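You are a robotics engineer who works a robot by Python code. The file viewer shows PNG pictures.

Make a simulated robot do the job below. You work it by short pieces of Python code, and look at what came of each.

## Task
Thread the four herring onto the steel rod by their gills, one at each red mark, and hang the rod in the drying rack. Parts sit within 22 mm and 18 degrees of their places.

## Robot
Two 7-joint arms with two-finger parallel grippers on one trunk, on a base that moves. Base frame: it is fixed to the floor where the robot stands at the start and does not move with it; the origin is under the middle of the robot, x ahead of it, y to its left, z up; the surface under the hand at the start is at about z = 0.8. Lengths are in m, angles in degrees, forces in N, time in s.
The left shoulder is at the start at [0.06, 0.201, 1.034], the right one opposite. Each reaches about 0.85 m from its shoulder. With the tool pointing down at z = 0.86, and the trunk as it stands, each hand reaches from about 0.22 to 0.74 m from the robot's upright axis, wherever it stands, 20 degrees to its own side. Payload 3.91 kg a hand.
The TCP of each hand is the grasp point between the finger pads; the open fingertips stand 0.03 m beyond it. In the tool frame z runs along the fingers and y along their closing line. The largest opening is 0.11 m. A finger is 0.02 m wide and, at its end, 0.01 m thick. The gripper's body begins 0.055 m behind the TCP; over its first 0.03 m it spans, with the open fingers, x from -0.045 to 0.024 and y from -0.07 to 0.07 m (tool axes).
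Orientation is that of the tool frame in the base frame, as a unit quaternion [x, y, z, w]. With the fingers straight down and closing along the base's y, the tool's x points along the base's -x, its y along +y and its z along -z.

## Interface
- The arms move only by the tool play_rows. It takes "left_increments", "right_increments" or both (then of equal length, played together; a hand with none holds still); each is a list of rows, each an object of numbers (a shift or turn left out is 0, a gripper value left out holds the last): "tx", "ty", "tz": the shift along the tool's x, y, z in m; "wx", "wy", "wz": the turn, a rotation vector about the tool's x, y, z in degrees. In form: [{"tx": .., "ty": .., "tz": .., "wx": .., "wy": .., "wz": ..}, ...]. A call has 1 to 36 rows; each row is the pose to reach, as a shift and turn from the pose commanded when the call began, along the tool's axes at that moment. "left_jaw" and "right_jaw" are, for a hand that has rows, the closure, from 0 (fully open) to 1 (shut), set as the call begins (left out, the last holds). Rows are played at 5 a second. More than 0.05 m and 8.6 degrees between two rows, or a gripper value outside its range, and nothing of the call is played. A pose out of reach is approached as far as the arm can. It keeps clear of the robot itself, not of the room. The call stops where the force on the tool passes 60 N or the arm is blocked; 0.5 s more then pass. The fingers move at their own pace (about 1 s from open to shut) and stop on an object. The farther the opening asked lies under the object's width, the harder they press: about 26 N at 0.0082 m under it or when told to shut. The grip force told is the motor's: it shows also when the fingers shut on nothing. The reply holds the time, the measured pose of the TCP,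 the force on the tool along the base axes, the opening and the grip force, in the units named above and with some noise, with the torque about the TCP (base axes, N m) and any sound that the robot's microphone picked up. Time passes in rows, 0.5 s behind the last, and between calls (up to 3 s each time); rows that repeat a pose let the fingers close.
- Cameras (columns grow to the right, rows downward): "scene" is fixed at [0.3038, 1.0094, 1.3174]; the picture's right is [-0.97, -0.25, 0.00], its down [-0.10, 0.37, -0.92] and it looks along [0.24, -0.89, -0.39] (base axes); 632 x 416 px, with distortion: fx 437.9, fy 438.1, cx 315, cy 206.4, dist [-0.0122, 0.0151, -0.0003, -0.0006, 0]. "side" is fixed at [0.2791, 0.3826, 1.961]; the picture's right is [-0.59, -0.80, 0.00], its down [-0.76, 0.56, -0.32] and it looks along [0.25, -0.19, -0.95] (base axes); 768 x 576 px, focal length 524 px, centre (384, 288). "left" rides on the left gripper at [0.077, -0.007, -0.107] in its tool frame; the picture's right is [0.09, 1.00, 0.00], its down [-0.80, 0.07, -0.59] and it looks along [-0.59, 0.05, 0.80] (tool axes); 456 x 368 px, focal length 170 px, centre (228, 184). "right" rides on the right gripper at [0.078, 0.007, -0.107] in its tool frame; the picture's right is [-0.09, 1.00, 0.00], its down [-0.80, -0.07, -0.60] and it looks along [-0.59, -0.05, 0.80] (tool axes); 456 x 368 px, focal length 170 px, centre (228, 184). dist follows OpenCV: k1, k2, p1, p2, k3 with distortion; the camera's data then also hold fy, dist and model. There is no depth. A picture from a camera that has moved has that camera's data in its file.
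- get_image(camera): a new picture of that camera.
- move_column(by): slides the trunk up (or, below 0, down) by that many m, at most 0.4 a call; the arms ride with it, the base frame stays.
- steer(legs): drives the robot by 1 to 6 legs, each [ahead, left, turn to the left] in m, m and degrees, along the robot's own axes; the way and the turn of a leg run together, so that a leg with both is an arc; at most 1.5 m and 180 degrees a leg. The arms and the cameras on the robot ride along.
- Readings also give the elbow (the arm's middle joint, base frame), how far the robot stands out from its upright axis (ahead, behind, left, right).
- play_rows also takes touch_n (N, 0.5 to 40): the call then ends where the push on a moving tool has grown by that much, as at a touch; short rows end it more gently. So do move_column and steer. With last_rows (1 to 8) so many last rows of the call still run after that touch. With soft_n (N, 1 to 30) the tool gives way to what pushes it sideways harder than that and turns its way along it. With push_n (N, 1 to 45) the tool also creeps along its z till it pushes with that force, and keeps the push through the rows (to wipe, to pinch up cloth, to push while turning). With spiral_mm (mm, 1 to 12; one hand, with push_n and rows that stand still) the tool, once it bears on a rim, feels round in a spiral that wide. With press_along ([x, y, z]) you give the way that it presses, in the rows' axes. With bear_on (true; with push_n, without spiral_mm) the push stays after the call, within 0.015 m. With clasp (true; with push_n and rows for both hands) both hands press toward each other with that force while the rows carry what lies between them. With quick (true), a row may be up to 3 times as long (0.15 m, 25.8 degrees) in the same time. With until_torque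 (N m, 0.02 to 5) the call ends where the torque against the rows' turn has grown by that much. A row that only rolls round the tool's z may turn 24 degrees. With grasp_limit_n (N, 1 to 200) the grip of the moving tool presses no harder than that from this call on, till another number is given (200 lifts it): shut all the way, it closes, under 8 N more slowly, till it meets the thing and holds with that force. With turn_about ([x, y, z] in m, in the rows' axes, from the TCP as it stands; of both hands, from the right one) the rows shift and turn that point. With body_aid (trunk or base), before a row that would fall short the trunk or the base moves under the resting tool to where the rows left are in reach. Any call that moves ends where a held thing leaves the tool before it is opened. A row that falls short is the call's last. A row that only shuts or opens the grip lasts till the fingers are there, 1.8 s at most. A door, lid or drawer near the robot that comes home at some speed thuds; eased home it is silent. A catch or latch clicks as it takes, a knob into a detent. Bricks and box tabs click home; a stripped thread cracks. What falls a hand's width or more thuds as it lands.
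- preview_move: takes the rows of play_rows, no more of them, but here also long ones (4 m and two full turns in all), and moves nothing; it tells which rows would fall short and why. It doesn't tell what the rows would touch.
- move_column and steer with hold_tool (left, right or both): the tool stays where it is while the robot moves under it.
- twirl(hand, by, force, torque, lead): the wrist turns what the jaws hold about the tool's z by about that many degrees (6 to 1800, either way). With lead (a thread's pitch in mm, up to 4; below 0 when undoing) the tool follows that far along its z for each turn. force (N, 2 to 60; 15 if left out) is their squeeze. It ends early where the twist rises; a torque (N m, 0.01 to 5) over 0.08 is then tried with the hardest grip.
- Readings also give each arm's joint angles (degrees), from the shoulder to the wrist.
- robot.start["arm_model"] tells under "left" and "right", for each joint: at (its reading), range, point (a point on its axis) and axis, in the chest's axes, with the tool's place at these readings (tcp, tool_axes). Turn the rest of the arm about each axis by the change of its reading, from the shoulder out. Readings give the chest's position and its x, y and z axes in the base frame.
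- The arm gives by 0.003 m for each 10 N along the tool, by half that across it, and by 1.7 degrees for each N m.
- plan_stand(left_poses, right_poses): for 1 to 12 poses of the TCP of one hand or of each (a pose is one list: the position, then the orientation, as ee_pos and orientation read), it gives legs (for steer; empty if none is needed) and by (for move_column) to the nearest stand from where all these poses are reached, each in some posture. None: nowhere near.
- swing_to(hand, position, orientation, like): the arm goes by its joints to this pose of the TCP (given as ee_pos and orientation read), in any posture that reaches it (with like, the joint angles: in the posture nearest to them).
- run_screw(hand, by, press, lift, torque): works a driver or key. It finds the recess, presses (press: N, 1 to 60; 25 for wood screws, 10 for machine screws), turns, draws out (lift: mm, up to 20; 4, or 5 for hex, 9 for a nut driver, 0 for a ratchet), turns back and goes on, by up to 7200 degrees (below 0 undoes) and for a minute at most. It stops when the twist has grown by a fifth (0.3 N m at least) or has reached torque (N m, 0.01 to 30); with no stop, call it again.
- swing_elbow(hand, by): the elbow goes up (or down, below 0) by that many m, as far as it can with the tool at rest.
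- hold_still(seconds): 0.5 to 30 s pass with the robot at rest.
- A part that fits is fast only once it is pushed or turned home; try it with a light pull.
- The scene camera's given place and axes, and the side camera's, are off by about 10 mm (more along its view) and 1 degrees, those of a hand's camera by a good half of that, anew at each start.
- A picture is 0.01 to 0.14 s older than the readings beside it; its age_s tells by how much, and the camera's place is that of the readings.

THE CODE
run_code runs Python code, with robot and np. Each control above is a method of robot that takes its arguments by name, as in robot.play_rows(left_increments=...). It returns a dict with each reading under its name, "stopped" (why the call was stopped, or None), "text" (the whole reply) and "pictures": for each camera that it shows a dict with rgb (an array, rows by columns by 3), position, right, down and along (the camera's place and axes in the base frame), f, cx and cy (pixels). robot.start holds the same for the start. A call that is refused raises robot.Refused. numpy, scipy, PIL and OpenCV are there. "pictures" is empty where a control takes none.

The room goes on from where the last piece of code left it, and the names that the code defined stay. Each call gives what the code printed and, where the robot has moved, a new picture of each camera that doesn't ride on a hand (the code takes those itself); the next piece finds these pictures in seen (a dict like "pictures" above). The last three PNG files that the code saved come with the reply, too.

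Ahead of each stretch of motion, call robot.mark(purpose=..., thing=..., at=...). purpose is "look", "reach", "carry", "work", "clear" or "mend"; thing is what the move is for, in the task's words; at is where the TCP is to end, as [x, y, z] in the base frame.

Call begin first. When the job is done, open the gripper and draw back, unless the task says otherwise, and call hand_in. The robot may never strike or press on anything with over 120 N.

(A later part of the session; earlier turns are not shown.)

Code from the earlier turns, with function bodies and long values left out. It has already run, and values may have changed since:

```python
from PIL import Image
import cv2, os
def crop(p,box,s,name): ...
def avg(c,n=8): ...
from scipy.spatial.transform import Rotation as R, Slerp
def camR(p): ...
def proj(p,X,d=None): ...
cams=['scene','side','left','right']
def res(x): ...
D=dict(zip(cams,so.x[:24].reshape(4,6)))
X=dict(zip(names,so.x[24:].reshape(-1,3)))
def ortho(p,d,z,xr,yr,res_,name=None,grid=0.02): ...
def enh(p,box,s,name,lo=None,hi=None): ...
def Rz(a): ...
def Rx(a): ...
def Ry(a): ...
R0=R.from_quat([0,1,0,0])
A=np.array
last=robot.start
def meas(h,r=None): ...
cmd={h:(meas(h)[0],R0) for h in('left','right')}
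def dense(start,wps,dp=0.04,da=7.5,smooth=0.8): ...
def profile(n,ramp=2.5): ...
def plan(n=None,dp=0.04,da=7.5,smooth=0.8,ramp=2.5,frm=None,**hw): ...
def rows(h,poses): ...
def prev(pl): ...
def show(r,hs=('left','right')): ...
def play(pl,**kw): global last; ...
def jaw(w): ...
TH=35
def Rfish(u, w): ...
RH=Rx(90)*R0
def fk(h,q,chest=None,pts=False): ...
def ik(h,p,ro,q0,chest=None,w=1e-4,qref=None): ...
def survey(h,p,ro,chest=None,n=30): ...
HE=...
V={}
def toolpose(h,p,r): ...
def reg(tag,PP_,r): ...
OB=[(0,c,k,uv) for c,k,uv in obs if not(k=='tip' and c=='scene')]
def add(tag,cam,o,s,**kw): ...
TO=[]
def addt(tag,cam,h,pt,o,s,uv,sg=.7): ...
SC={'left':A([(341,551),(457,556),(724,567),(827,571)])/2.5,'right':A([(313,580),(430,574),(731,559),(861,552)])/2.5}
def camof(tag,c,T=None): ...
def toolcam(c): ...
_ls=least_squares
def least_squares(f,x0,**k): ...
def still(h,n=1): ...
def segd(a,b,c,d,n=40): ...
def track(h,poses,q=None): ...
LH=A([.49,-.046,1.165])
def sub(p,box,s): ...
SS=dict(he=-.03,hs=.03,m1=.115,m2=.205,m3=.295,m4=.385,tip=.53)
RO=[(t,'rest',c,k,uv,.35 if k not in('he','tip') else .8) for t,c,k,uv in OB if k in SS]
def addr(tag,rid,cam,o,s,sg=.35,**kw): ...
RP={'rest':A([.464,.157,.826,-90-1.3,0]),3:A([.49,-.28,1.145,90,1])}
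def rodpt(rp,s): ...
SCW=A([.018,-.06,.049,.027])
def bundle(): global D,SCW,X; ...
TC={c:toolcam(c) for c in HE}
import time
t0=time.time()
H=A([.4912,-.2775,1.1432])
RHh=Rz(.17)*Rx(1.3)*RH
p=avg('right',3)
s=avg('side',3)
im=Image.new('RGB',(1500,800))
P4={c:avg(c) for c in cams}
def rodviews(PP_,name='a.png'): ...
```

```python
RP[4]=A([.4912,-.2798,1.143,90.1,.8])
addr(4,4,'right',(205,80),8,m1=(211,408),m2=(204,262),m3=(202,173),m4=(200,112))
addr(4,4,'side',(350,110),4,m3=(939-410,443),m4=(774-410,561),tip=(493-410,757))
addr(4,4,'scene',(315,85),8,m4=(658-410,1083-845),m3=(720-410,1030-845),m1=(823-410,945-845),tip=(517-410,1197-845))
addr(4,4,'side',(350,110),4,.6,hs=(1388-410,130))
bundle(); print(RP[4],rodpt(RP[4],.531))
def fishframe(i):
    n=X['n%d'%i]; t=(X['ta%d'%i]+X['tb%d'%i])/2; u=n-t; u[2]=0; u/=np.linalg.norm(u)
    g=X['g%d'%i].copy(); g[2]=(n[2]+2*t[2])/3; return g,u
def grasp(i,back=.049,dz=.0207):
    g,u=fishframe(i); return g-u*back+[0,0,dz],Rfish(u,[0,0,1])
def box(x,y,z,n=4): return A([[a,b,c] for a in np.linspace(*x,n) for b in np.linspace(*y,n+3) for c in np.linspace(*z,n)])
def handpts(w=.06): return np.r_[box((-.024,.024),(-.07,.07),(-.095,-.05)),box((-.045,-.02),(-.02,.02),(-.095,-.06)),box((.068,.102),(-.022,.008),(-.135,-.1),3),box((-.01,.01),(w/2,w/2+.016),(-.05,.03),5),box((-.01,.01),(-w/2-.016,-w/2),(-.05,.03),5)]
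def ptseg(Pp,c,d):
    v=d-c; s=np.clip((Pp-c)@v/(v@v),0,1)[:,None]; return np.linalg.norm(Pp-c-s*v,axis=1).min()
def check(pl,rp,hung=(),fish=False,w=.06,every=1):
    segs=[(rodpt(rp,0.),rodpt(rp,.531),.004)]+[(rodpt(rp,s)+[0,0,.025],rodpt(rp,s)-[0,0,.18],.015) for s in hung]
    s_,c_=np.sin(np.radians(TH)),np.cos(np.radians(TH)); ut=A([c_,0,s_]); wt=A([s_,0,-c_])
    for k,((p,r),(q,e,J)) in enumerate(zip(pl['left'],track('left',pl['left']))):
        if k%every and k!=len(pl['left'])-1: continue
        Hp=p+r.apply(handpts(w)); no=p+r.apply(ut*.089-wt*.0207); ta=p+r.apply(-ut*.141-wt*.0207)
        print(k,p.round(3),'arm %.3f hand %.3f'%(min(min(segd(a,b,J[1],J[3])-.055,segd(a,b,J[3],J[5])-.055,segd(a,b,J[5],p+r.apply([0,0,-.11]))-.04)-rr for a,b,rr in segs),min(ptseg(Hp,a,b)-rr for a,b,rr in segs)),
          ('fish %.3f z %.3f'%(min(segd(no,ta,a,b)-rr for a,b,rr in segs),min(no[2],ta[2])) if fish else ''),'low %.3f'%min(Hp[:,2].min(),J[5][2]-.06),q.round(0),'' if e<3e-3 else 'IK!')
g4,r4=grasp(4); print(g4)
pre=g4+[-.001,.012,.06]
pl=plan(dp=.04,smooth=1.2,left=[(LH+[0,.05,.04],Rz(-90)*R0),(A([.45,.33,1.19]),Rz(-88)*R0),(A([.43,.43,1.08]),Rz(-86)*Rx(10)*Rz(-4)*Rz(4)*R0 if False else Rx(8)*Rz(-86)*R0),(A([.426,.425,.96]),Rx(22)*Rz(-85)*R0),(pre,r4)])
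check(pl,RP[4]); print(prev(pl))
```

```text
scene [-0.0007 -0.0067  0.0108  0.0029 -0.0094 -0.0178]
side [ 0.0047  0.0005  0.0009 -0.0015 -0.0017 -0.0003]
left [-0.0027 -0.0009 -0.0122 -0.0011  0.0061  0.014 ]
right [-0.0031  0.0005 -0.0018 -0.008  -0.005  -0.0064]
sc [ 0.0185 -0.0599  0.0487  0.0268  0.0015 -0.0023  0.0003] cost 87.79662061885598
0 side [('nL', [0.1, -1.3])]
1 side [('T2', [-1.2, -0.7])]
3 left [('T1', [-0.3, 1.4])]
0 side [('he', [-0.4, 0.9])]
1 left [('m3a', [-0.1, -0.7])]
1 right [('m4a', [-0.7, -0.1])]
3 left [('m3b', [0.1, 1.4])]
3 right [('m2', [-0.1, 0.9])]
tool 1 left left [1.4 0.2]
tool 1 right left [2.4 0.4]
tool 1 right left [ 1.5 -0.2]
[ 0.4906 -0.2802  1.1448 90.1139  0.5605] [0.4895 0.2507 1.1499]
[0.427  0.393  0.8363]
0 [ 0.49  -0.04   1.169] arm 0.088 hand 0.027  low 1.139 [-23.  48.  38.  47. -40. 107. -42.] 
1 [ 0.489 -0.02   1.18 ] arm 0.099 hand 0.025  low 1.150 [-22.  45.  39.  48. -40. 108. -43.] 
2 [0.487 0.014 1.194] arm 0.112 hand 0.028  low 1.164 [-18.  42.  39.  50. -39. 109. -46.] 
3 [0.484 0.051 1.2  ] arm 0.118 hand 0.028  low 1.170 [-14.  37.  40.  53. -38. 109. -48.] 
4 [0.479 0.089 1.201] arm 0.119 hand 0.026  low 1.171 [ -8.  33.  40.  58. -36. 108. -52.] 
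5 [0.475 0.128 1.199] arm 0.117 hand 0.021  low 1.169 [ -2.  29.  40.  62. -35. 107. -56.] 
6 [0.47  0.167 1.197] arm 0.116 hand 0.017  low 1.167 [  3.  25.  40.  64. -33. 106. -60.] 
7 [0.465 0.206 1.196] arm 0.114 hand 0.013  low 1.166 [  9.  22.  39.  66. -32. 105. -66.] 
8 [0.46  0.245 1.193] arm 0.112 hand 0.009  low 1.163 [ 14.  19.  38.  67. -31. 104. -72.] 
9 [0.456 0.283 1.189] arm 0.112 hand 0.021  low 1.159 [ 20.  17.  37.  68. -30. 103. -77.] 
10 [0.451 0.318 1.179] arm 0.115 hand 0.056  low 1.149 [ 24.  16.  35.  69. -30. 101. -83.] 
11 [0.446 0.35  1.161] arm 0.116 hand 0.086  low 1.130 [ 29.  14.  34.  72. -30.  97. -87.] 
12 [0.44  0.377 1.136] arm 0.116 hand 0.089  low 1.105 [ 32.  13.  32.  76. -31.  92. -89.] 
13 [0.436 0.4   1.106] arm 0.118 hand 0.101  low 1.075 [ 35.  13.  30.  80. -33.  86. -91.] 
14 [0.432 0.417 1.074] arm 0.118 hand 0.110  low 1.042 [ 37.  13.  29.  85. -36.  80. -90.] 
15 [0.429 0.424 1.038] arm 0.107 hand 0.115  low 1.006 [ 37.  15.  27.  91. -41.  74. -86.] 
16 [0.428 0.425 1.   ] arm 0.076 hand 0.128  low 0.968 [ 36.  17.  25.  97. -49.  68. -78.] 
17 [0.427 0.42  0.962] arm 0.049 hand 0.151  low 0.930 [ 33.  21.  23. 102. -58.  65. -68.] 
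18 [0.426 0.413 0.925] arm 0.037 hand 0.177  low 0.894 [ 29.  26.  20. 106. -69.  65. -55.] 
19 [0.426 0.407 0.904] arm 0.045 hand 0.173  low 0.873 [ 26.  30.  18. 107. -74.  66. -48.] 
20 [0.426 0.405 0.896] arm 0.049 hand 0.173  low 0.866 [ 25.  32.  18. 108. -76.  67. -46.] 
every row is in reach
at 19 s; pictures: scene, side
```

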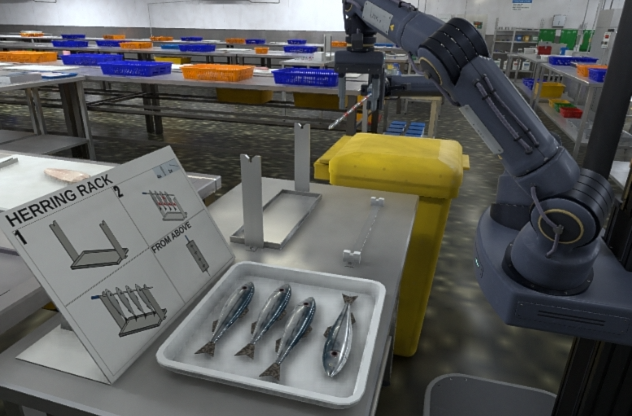

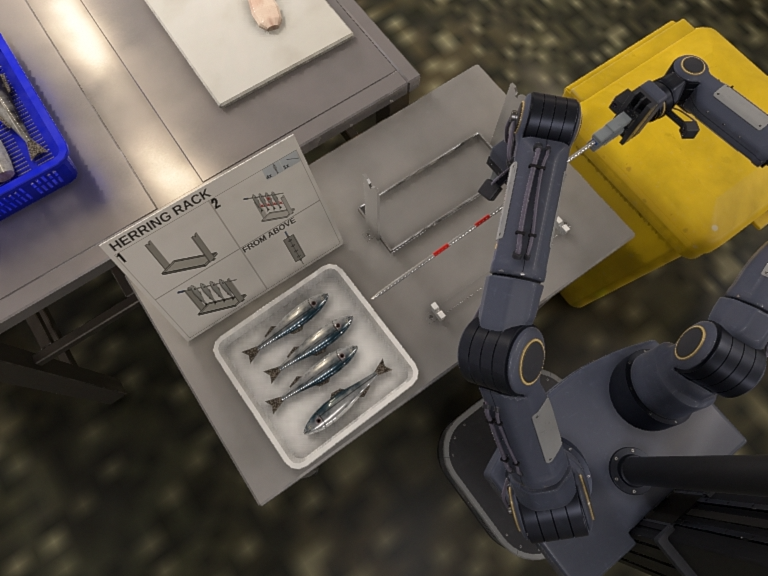

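```python
pl=plan(dp=.04,smooth=1.2,left=[(LH+[0,.05,.04],Rz(-90)*R0),(A([.47,.33,1.205]),Rz(-88)*R0),(A([.43,.43,1.08]),Rx(8)*Rz(-86)*R0),(A([.424,.428,.96]),Rx(22)*Rz(-85)*R0),(pre,r4)])
robot.mark(purpose='reach',thing='first herring',at=g4.tolist())
play(pl,left_jaw=jaw(.059))
P5={c:avg(c) for c in cams}; reg(5,P5,last)
def overlay(tag,c,pts,box_,s,name=None):
    im=np.asarray(sub(V[tag]['P'][c],box_,s)).copy()
    for Xp in pts:
        uv=(proj(camof(tag,c),Xp,D[c])-A(box_[:2]))*s; cv2.drawMarker(im,(int(uv[0]),int(uv[1])),(0,255,0),cv2.MARKER_CROSS,9,1)
    im=Image.fromarray(im)
    if name: im.save(name)
    return im
overlay(5,'left',[X[k] for k in X if k[0] in 'gnt'],(100,0,456,240),4,'a.png')
```

```text
t 24.5 stopped: None | chest [0.0022, -0.0001, 1.0335] []
  left [0.4275 0.4051 0.8956] err mm [ 1.5  0.1 -0.7] deg [-0.26  0.13  0.03] F [0.0, 0.0, 0.0] T [-0.03, -0.01, 0.0] open 0.0592 0.0 
     J [27.3, 32.1, 21.2, 107.4, -77.1, 68.6, -45.7] elb [0.221, 0.3758, 1.2721]
  right [ 0.4908 -0.2765  1.1446] err mm [-0.4  1.   1.4] deg [-0.49  0.08  0.07] F [0.6, 0.0, -0.6] T [-0.3, -0.01, 0.01] open 0.0142 26.2 
     J [62.9, 50.2, 70.2, 72.8, 24.4, 87.9, -2.9] elb [0.1761, -0.4919, 1.1562]
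  extra {"left joints allow a turn about the tool's z of": [120.0, -220.0]}
at 25 s; pictures: scene, side, a.png
```

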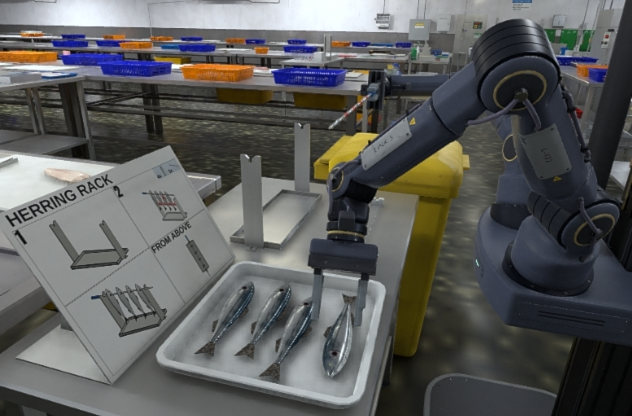

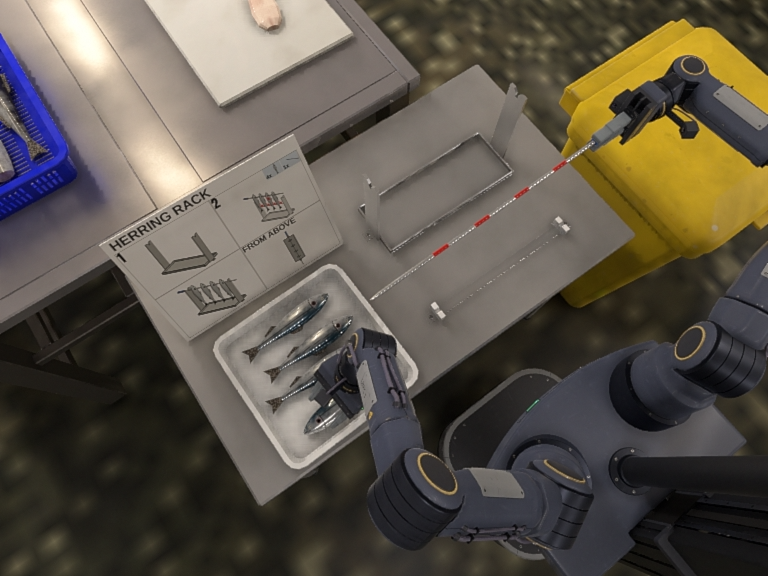

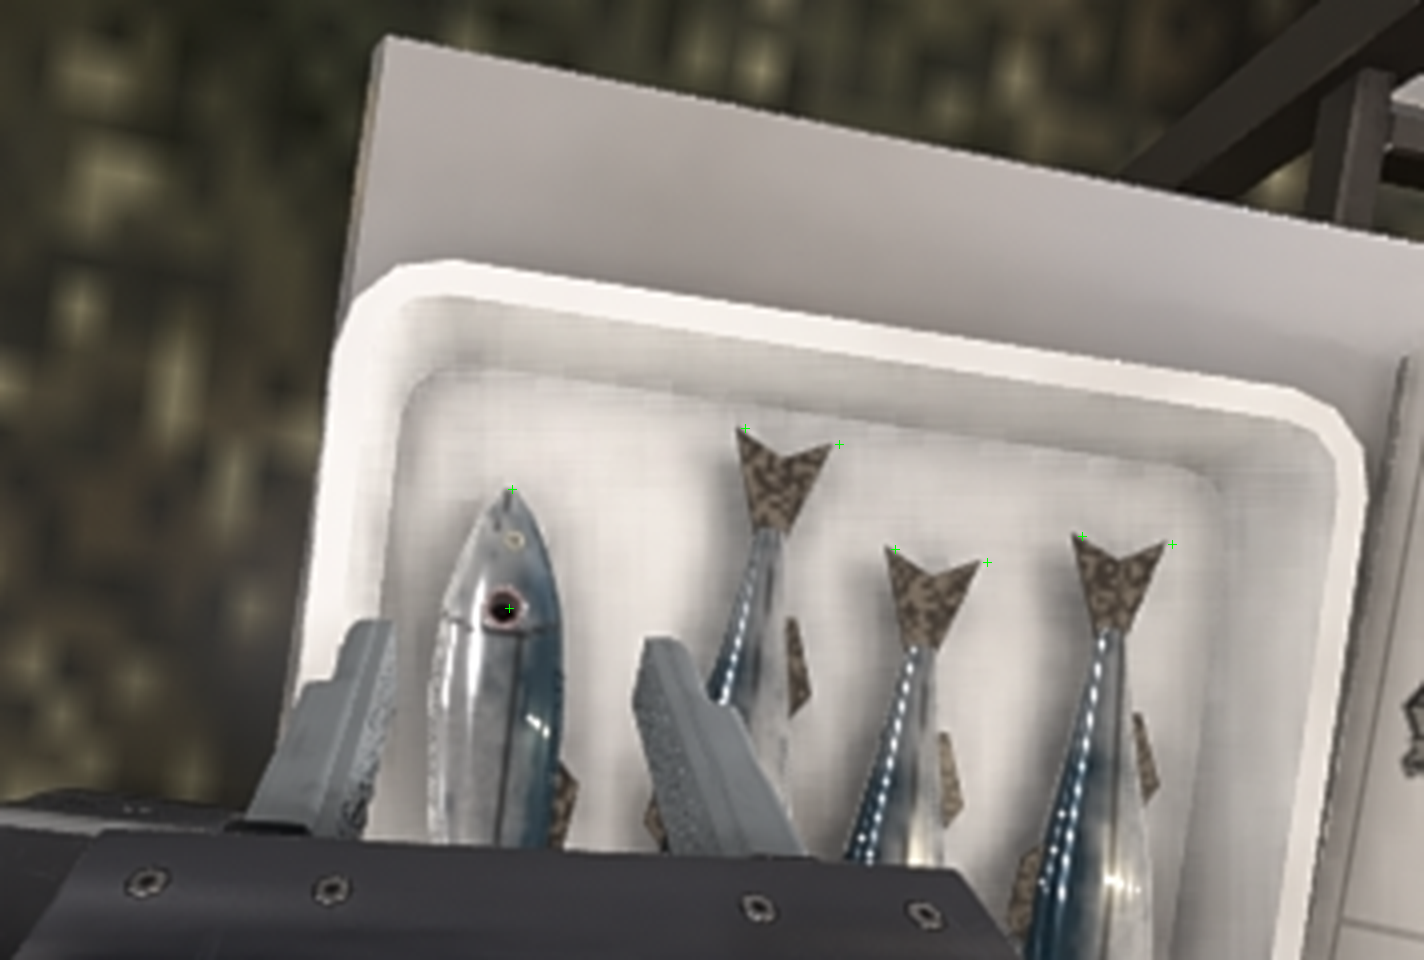

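```python
add(5,'left',(100,0),4,g4=(504,608),n4=(510,487),tb3=(736,425),ta3=(834,442),tb2=(884,544),ta2=(984,560),tb1=(1072,532),ta1=(1169,540),T3=(386,35))
bundle()
g4,r4=grasp(4); print(g4,fishframe(4),V[5]['Tf']['left'][0]-cmd['left'][0],X['T3'],X['g4'])
enh(P5['left'],(200,115,250,170),16,'b.png',0,255)
```

```text
scene [ 0.0002 -0.0067  0.0094  0.0026 -0.0102 -0.0187]
side [ 0.0043  0.0011 -0.0001 -0.0015 -0.0015 -0.0011]
left [-0.0027 -0.0008 -0.0126 -0.0012  0.007   0.0139]
right [-0.0032  0.0006 -0.0023 -0.0076 -0.0046 -0.0067]
sc [ 0.0189 -0.0605  0.0486  0.0267  0.0014 -0.001   0.0003] cost 99.83214629594028
0 side [('nL', [0.1, -1.3]), ('c4', [0.1, -1.1])]
0 left [('T3', [0.2, 1.2])]
1 side [('T2', [-1.2, -0.7])]
3 left [('T1', [-0.3, 1.4])]
5 left [('tb2', [1.2, 0.4])]
0 side [('he', [-0.3, 0.9])]
1 left [('m3a', [-0.1, -0.7])]
1 right [('m4a', [-0.7, -0.1])]
2 left [('m3a', [-0.2, -0.8])]
3 left [('m3b', [0.1, 1.3])]
3 right [('m2', [-0.1, 0.9])]
tool 1 left left [1.3 0.1]
tool 1 right left [2.5 0.5]
tool 1 right left [ 1.6 -0.1]
[0.4263 0.3932 0.8361] (array([0.423 , 0.4421, 0.8154]), array([-0.0663,  0.9978,  0.    ])) [ 0.0024 -0.0002 -0.0005] [0.3582 0.6361 0.7947] [0.423  0.4421 0.8259]
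at 25 s; pictures: b.png
```

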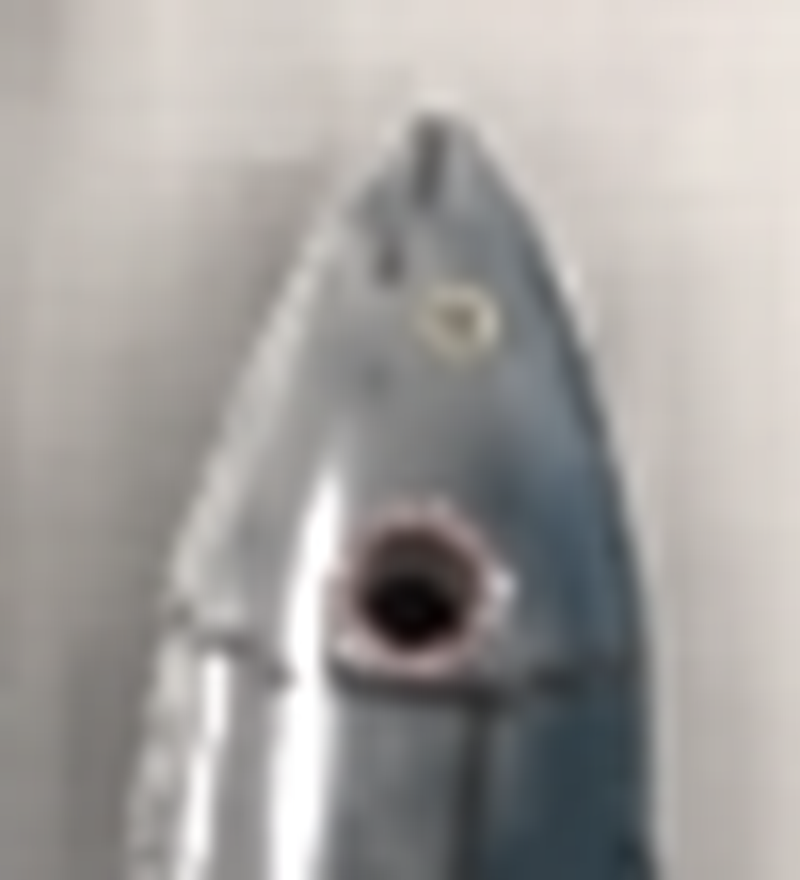

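```python
cmd['left']=(cmd['left'][0]+[.0013,.0006,0],cmd['left'][1])
robot.mark(purpose='reach',thing='first herring',at=g4.tolist())
play(plan(dp=.016,left=[(g4+[0,0,.025],r4),(g4,r4)]))
if not last['stopped'] and np.linalg.norm(last['left_contact_force'])<4:
    play(still('left'),left_jaw=1,grasp_limit_n=20)
P6={c:avg(c,4) for c in cams}; reg(6,P6,last)
overlay(6,'left',[X[k] for k in ['g4','n4']],(130,60,330,230),6,'a.png')
```

```text
t 26.3 stopped: None | chest [0.0022, -0.0001, 1.0335] []
  left [0.4268 0.3937 0.8355] err mm [ 0.5  0.5 -0.6] deg [-0.18  0.11 -0.11] F [0.3, -0.4, 0.5] T [-0.04, 0.02, 0.01] open 0.0592 0.0 
     J [26.0, 40.5, 17.7, 108.4, -83.5, 65.4, -36.3] elb [0.2583, 0.3817, 1.2436]
  right [ 0.4908 -0.2765  1.1446] err mm [-0.4  1.   1.4] deg [-0.49  0.08  0.07] F [-0.6, 0.8, 0.3] T [-0.27, 0.01, -0.01] open 0.0142 26.2 
     J [62.9, 50.2, 70.2, 72.8, 24.4, 87.9, -2.9] elb [0.1763, -0.4951, 1.1585]
  extra {"left joints allow a turn about the tool's z of": [130.0, -210.0]}
t 27.4 stopped: None | chest [0.0022, -0.0001, 1.0335] []
  left [0.4263 0.3934 0.8355] err mm [ 0.   0.2 -0.6] deg [-0.19  0.21  0.09] F [0.5, 0.2, 2.1] T [0.0, -0.06, 0.04] open 0.0437 17.1 
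     J [25.9, 40.5, 17.7, 108.4, -83.5, 65.6, -36.2] elb [0.2592, 0.3803, 1.2391]
  right [ 0.4908 -0.2765  1.1446] err mm [-0.4  1.   1.4] deg [-0.49  0.08  0.07] F [-1.0, 0.2, 1.0] T [-0.29, 0.01, 0.01] open 0.0142 26.1 
     J [62.9, 50.2, 70.2, 72.8, 24.4, 87.9, -2.9] elb [0.1763, -0.4919, 1.1565]
  extra {'left_mean force': [-0.04, 0.3, 0.68], 'right_mean force': [-0.24, -0.16, 0.19], "left joints allow a turn about the tool's z of": [130.0, -210.0]}
at 27 s; pictures: scene, side, a.png
```

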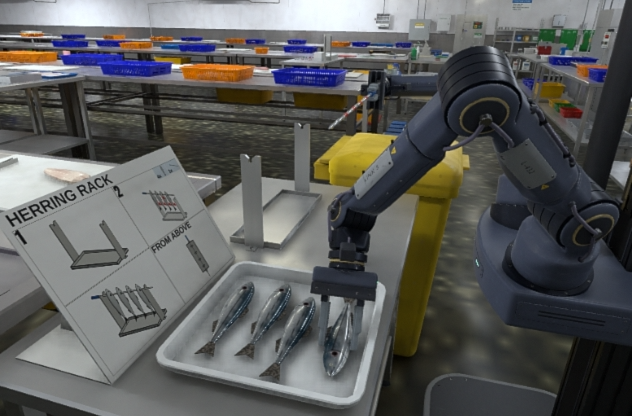

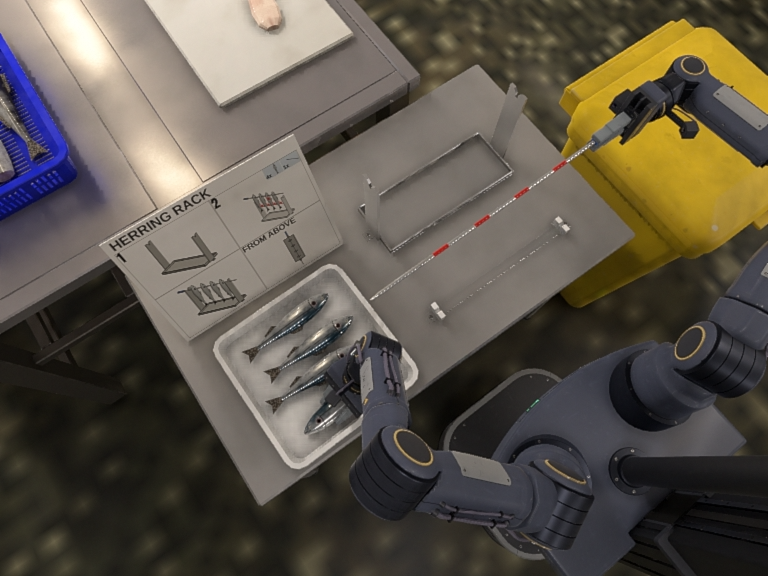

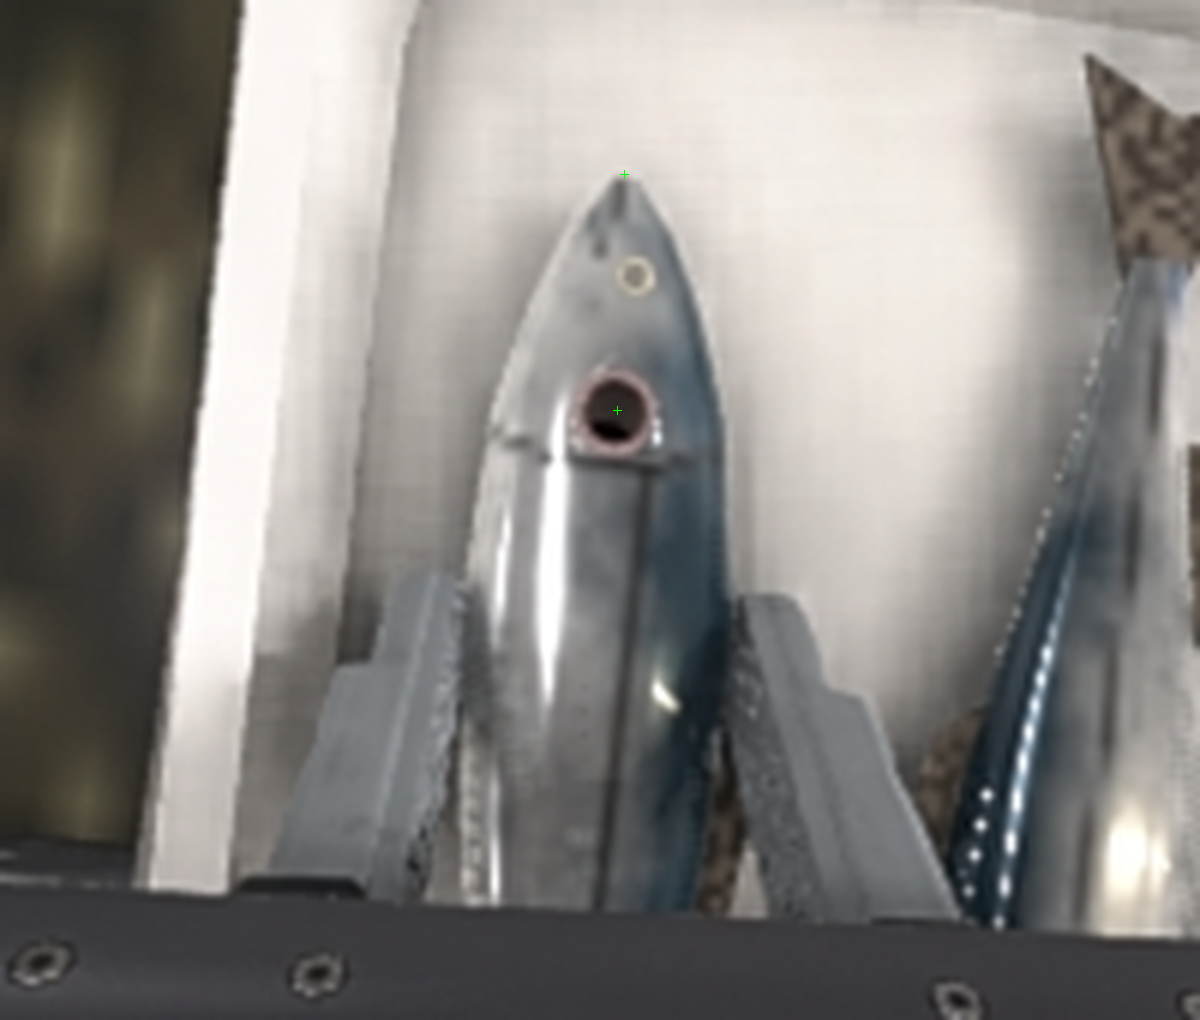

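```python
s_,c_=np.sin(np.radians(TH)),np.cos(np.radians(TH)); ut=A([c_,0,s_]); wt=A([s_,0,-c_])
def ray(p,uv,d):
    Rm=camR(p); t=A(p['position'])+Rm@d[:3]; Rm=Rm@R.from_rotvec(d[3:]).as_matrix()
    return t,Rm@A([(uv[0]-p['cx'])/p['f'],(uv[1]-p['cy'])/p['f'],1])
def hole_tool(uv,wmid=-.0202):
    o,v=ray(TC['left'],uv,D['left']); k=(wmid+.0105-o@wt)/(v@wt); return o+k*v-wt*.0105
ht=hole_tool(A([130,60])+A([616,411])/6); print(ht,ht@ut,ht@wt)
def rdir(rp): return rodpt(rp,1.)-rp[:3]
def thread_pose(rp,s,ht,off=(0,0,0)):
    r=Rfish([0,0,1],rdir(rp)); return rodpt(rp,s)+A(off)-r.apply(ht),r
pt=thread_pose(RP[4],.531+.045,ht,(-.033,0,-.015)); print(pt[0])
wp=[(g4+[0,.008,.045],r4),(A([.43,.42,.93]),Rx(12)*Rz(-62)*R0),(A([.44,.42,.985]),Rx(-35)*Rz(10)*R0),(A([.445,.37,1.04]),Rx(-85)*Rz(70)*R0),pt]
pl=plan(dp=.03,da=8.2,smooth=1.0,ramp=2,left=wp)
check(pl,RP[4],fish=True,w=.044,every=2); print(len(pl['left']),prev({'left':pl['left'][-36:]}))
```

```text
[ 0.0285 -0.0002  0.0446] 0.048985268456096354 -0.020199999999999975
[0.4558 0.3165 1.0867]
0 [0.426 0.395 0.843] arm 0.079 hand 0.203 fish 0.328 z 0.822 low 0.812 [ 26.  40.  18. 108. -83.  66. -37.] 
2 [0.427 0.403 0.883] arm 0.056 hand 0.188 fish 0.278 z 0.856 low 0.851 [ 29.  33.  21. 107. -75.  65. -43.] 
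4 [0.428 0.412 0.91 ] arm 0.054 hand 0.188 fish 0.224 z 0.868 low 0.875 [ 35.  27.  24. 103. -62.  62. -48.] 
6 [0.43  0.419 0.93 ] arm 0.081 hand 0.173 fish 0.183 z 0.875 low 0.896 [ 40.  25.  27.  98. -48.  62. -51.] 
8 [0.432 0.42  0.942] arm 0.107 hand 0.166 fish 0.173 z 0.880 low 0.910 [ 43.  26.  28.  91. -38.  69. -48.] 
10 [0.434 0.42  0.953] arm 0.138 hand 0.152 fish 0.182 z 0.889 low 0.916 [ 44.  28.  28.  84. -28.  76. -42.] 
12 [0.436 0.42  0.963] arm 0.170 hand 0.148 fish 0.205 z 0.900 low 0.923 [ 46.  30.  27.  78. -19.  81. -36.] 
14 [0.438 0.42  0.974] arm 0.191 hand 0.156 fish 0.229 z 0.916 low 0.930 [ 49.  31.  27.  75. -10.  84. -28.] 
16 [0.44  0.418 0.985] arm 0.202 hand 0.163 fish 0.238 z 0.937 low 0.938 [ 51.  32.  26.  72.  -1.  88. -19.] 
18 [0.441 0.41  0.996] arm 0.207 hand 0.158 fish 0.224 z 0.967 low 0.948 [51. 35. 25. 67.  5. 96. -8.] 
20 [0.442 0.399 1.008] arm 0.210 hand 0.155 fish 0.194 z 0.977 low 0.961 [ 51.  39.  24.  63.  12. 104.   4.] 
22 [0.443 0.389 1.019] arm 0.212 hand 0.147 fish 0.157 z 0.954 low 0.978 [ 51.  42.  23.  63.  21. 108.  17.] 
24 [0.444 0.378 1.031] arm 0.212 hand 0.132 fish 0.121 z 0.936 low 0.989 [ 53.  43.  23.  65.  31. 110.  29.] 
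26 [0.446 0.365 1.044] arm 0.206 hand 0.115 fish 0.089 z 0.925 low 0.989 [ 54.  44.  23.  69.  40. 111.  40.] 
28 [0.45  0.346 1.061] arm 0.191 hand 0.091 fish 0.066 z 0.925 low 0.956 [ 54.  47.  25.  72.  50. 113.  48.] 
30 [0.454 0.326 1.078] arm 0.171 hand 0.068 fish 0.056 z 0.936 low 0.924 [ 54.  49.  27.  78.  60. 113.  55.] 
32 [0.456 0.316 1.087] arm 0.159 hand 0.056 fish 0.052 z 0.946 low 0.911 [ 54.  50.  29.  82.  65. 113.  58.] 
33 every row is in reach
at 27 s; pictures: scene, side
```

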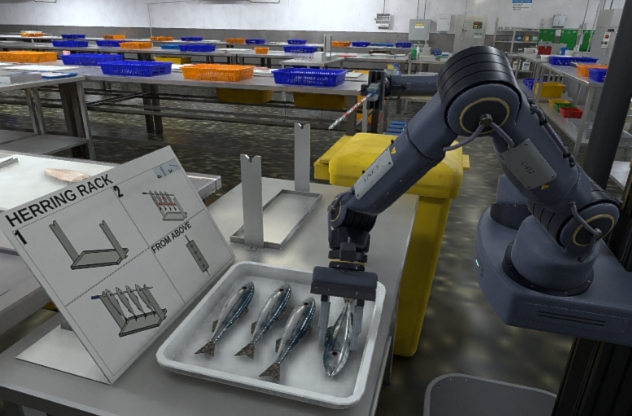

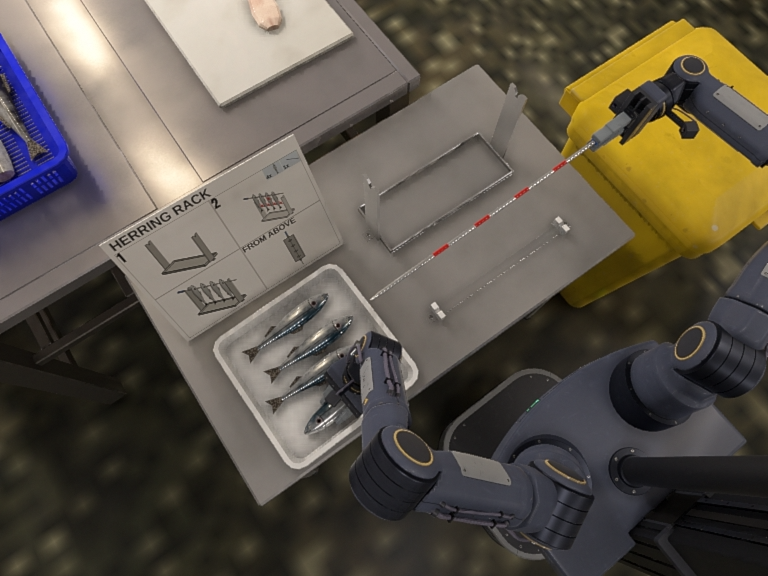

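```python
pl=plan(n=35,dp=.03,da=8.2,smooth=1.0,ramp=2.5,left=wp)
robot.mark(purpose='carry',thing='first herring',at=pt[0].tolist())
play(pl)
P7={c:avg(c) for c in cams}; reg(7,P7,last)
def threadview(tag,rp,ht):
    T=V[tag]['T']['left']; hp=T[0]+T[1].apply(ht+wt*.0105); hb=T[0]+T[1].apply(ht-wt*.0105); tip=rodpt(rp,.531)
    overlay(tag,'left',[tip,hp,rodpt(rp,.385)],(190,70,310,190),9,'a.png')
    im=Image.new('RGB',(1500,1200)); im.paste(overlay(tag,'scene',[tip,hp],(305,95,375,155),10),(0,0)); im.paste(overlay(tag,'side',[tip],(340,270,420,330),10),(700,0)); im.paste(overlay(tag,'right',[tip,hb],(200,65,260,115),12),(0,600)); im.save('b.png')
threadview(7,RP[4],ht)
```

```text
t 34.9 stopped: None | chest [0.0022, 0.0004, 1.0338] []
  left [0.4547 0.3162 1.0859] err mm [-1.1 -0.3 -0.8] deg [-0.09 -0.04 -0.09] F [-0.2, 0.5, -1.5] T [0.02, 0.0, -0.03] open 0.0431 17.3 
     J [64.7, 56.6, 48.8, 82.4, 54.2, 102.9, 63.7] elb [0.1816, 0.5059, 1.1212]
  right [ 0.4905 -0.275   1.145 ] err mm [-0.7  2.5  1.8] deg [-0.65  0.08  0.07] F [-0.3, -0.3, -0.1] T [-0.29, -0.01, 0.02] open 0.0142 26.0 
     J [62.9, 50.2, 70.2, 72.8, 24.4, 87.9, -2.9] elb [0.176, -0.4917, 1.1602]
  extra {"left joints allow a turn about the tool's z of": [300.0, -110.0]}
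at 35 s; pictures: scene, side, a.png, b.png
```

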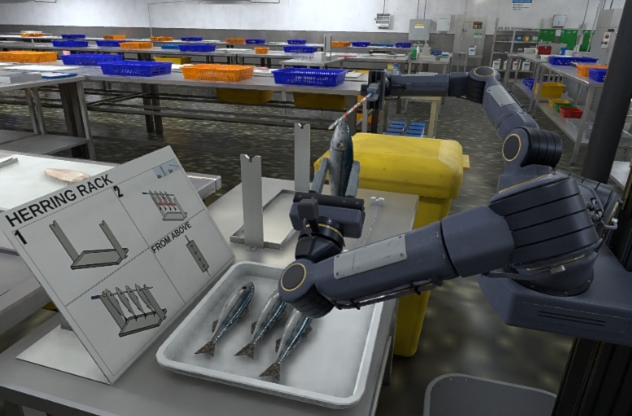

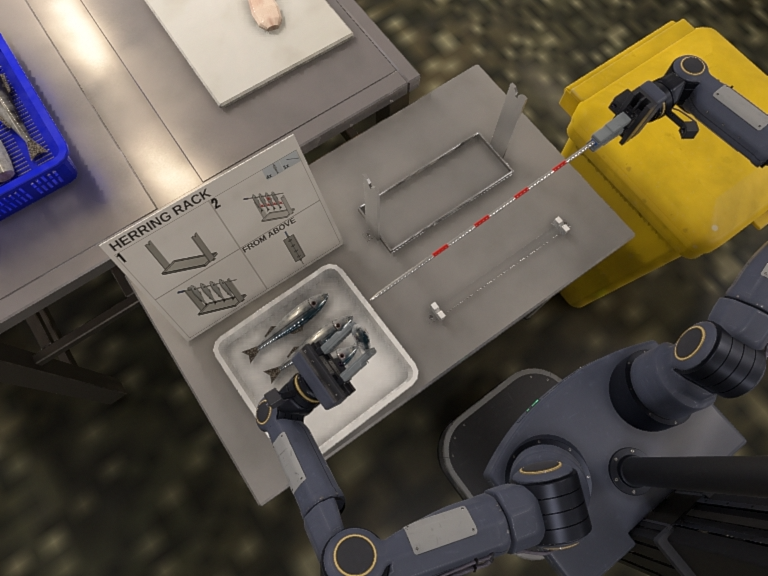

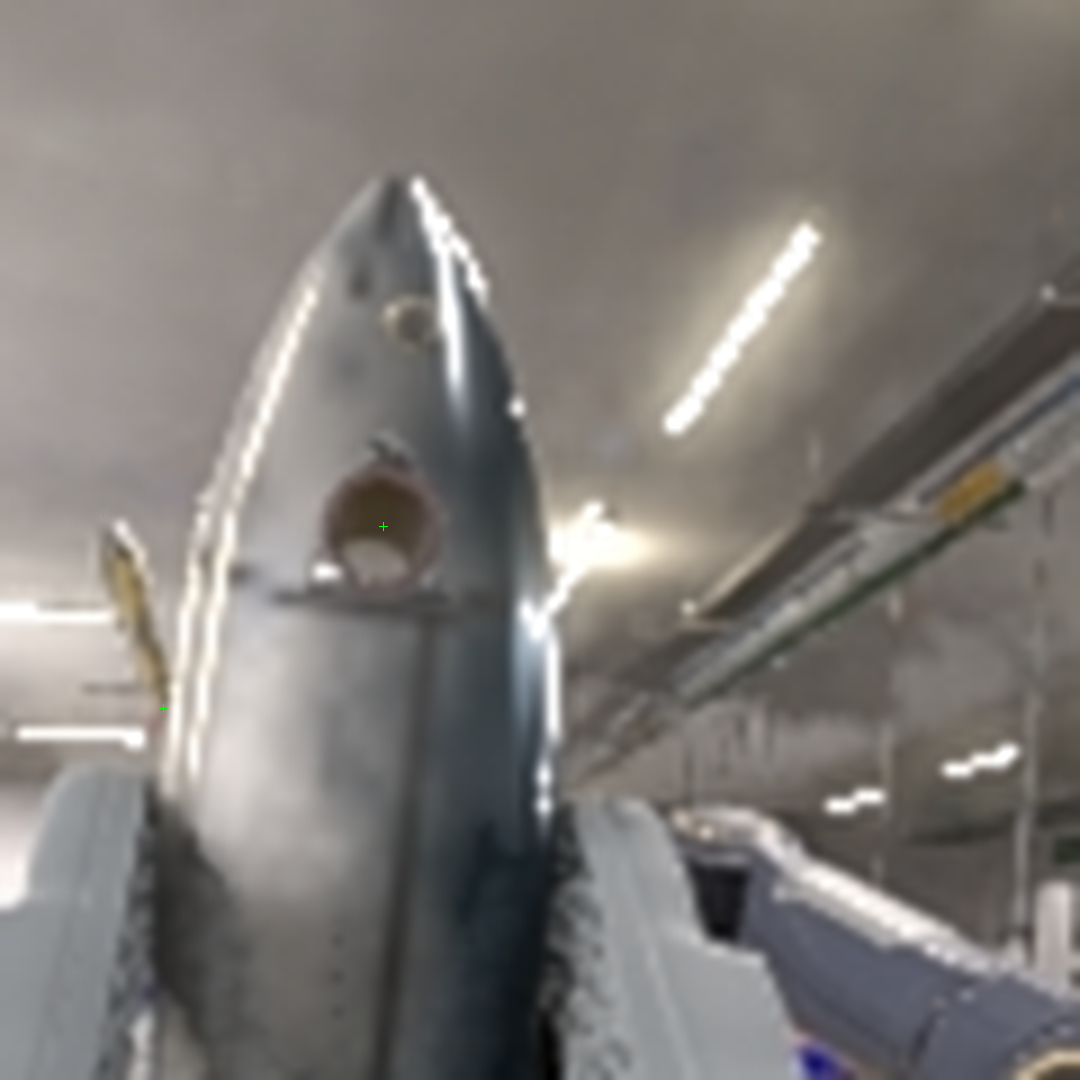

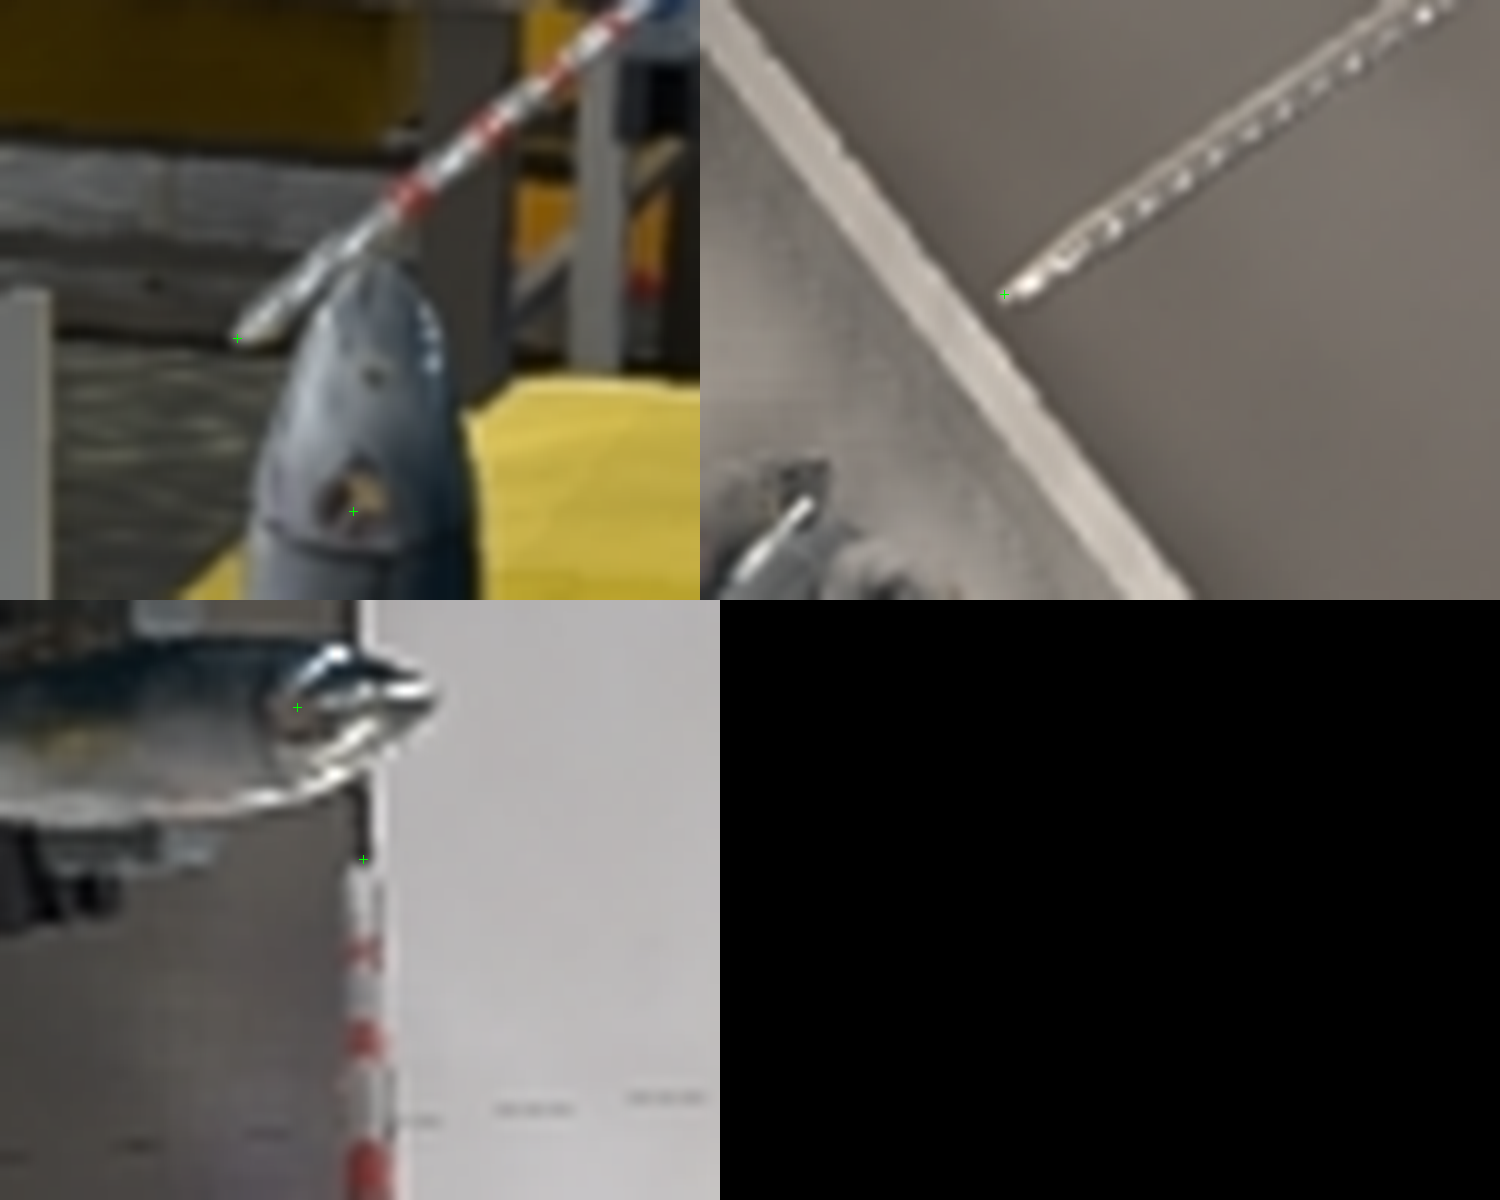

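```python
tip=rodpt(RP[4],.531)
print((proj(camof(7,'left'),tip,D['left'])-[190,70])*9)
ht=hole_tool(A([190,70])+A([383,526])/9)
RP[7]=RP[4].copy()
addr(7,7,'left',(190,70),9,.6,tip=(114,522))
addr(7,7,'scene',(305,95),10,tip=(238,340),m4=(408,196),m3=(487,130),m2=(556,72),m1=(613,25))
addr(7,7,'side',(340,270),10,tip=(1002-700,299))
addr(7,7,'right',(200,65),12,m4=(364,951-600),m3=(365,1040-600),m2=(369,1170-600))
addt(7,'scene','left',ht+wt*.0105,(305,95),10,(355,503),.4); addt(7,'right','left',ht-wt*.0105,(200,65),12,(297,112),.5)
def redmarks(tag,rid,c='side',ks=('m1','m2','m3','m4')):
    im=V[tag]['P'][c]['rgb'].astype(float); w=np.clip(im[...,0]-(im[...,1]+im[...,2])/2-25,0,None)
    for k in ks:
        uv=proj(camof(tag,c),rodpt(RP[rid],SS[k]),D[c]); x0,y0=(uv-14).astype(int)
        W=w[y0:y0+29,x0:x0+29]; yy,xx=np.mgrid[y0:y0+29,x0:x0+29]+.5
        m=A([(W*xx).sum(),(W*yy).sum()])/W.sum(); print(k,m-uv,round(W.sum())); RO.append((tag,rid,c,k,m,.25))
redmarks(7,7)
bundle(); print(RP[7],rodpt(RP[7],.531),V[7]['Tf']['left'][0]-cmd['left'][0],np.degrees((V[7]['Tf']['left'][1]*cmd['left'][1].inv()).as_rotvec()))
```

```text
[103.2926 513.3706]
m1 [ 2.7395 -3.8209] 8113
m2 [-0.7024 -0.1695] 5353
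m3 [-0.4643 -0.1393] 5883
m4 [-0.674   0.2719] 6770
scene [ 0.0002 -0.0055  0.0101  0.0035 -0.01   -0.0184]
side [ 0.0057  0.0017  0.0006 -0.0011 -0.0026 -0.001 ]
left [-0.0029 -0.0007 -0.0126 -0.0008  0.007   0.0138]
right [-0.0031  0.0008 -0.0021 -0.0071 -0.0048 -0.0069]
sc [ 0.0179 -0.0597  0.0493  0.0271  0.0007 -0.0001 -0.0001] cost 129.53090146772809
0 side [('nL', [0.0, -1.4]), ('c4', [0.1, -1.1])]
0 left [('T3', [0.2, 1.2])]
1 side [('T2', [-1.0, -0.8])]
3 left [('T1', [-0.3, 1.3])]
5 left [('tb2', [1.1, 0.4])]
0 side [('he', [-0.3, 0.9])]
1 left [('m3a', [-0.1, -0.7])]
1 right [('m4a', [-0.9, -0.1])]
2 left [('m3a', [-0.2, -0.8])]
3 left [('m3b', [0.0, 1.3])]
3 right [('m2', [-0.2, 0.9])]
4 side [('hs', [0.5, -0.7])]
7 side [('m1', [-3.1, 3.3])]
tool 1 left left [1.5 0.1]
tool 0 left left [ 1.1 -0. ]
tool 1 right left [2.5 0.4]
tool 1 right left [ 1.6 -0.2]
[ 0.4914 -0.2793  1.146  90.3275  0.3738] [0.4884 0.2516 1.1494] [-0.0005 -0.0007  0.0001] [-0.0439 -0.0853 -0.1325]
at 35 s; pictures: none, as the robot has not moved
```

```python
RO[:]=[o for o in RO if not(o[0]==7 and o[2]=='side' and o[3][0]=='m')]
def redmarks(tag,rid,c='side',ks=('m1','m2','m3','m4'),dest=None):
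    im=V[tag]['P'][c]['rgb'].astype(float); w=np.clip(im[...,0]-1.5*np.maximum(im[...,1],im[...,2]),0,None)
    for k in ks:
        uv=proj(camof(tag,c),rodpt(RP[rid],SS[k]),D[c]); x0,y0=(uv-14).astype(int)
        W=w[y0:y0+29,x0:x0+29]; yy,xx=np.mgrid[y0:y0+29,x0:x0+29]+.5
        m=A([(W*xx).sum(),(W*yy).sum()])/W.sum(); print(k,m-uv,round(W.sum())); RO.append((tag,rid,c,k,m,.3))
redmarks(7,7)
import io,contextlib
def qb():
    with contextlib.redirect_stdout(io.StringIO()): bundle()
qb(); rp=RP[7]; e=V[7]['Tf']['left'][0]-cmd['left'][0]; print(rp,rodpt(rp,.531),e)
off=-e*[1,0,1]
robot.mark(purpose='work',thing='first herring',at=thread_pose(rp,.115,ht,off)[0].tolist())
play(plan(dp=.012,smooth=.6,left=[thread_pose(rp,.531+.028,ht,off),thread_pose(rp,.531+.018,ht,off)]))
play(plan(dp=.006,ramp=1,left=[thread_pose(rp,.531-.04,ht,off)]),touch_n=3)
P8={c:avg(c,4) for c in cams}; reg(8,P8,last); threadview(8,rp,ht)
```

```text
m1 [-0.1674  0.0919] 3554
m2 [-0.1529  0.1151] 3991
m3 [ 0.1215 -0.0829] 4576
m4 [-0.0939  0.1114] 5473
[ 0.4915 -0.2792  1.1454 90.3443  0.4561] [0.4883 0.2518 1.1496] [-0.0005 -0.0006  0.0002]
t 36.5 stopped: None | chest [0.0023, 0.0003, 1.0338] []
  left [0.4872 0.2917 1.0991] err mm [-1.1  1.3 -1.6] deg [ 0.17 -0.19  0.01] F [0.1, -0.6, -0.8] T [0.03, 0.0, -0.01] open 0.0431 17.1 
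     J [59.3, 57.4, 49.2, 79.7, 56.3, 98.8, 64.4] elb [0.2046, 0.494, 1.1238]
  right [ 0.4904 -0.2751  1.145 ] err mm [-0.8  2.4  1.8] deg [-0.65  0.08  0.07] F [0.0, -0.2, -0.7] T [-0.28, 0.0, 0.01] open 0.0142 26.2 
     J [62.9, 50.2, 70.2, 72.8, 24.4, 87.9, -2.9] elb [0.176, -0.4917, 1.1602]
  extra {"left joints allow a turn about the tool's z of": [300.0, -110.0]}
t 39.4 stopped: None | chest [0.0023, 0.0002, 1.0338] []
  left [0.4883 0.2324 1.0998] err mm [-0.3  0.  -0.4] deg [ 0.17 -0.19  0.01] F [0.2, -0.2, -1.4] T [0.06, -0.02, -0.02] open 0.0431 16.4 
     J [55.9, 57.1, 49.5, 86.8, 57.5, 91.8, 58.1] elb [0.2188, 0.4855, 1.1244]
  right [ 0.4905 -0.2752  1.145 ] err mm [-0.7  2.3  1.8] deg [-0.49  0.08  0.07] F [0.6, 0.1, -0.2] T [-0.23, 0.0, 0.01] open 0.0142 25.9 
     J [62.9, 50.2, 70.2, 72.8, 24.4, 87.9, -2.9] elb [0.176, -0.4917, 1.1602]
  extra {"left joints allow a turn about the tool's z of": [290.0, -120.0]}
at 39 s; pictures: scene, side, a.png, b.png
```

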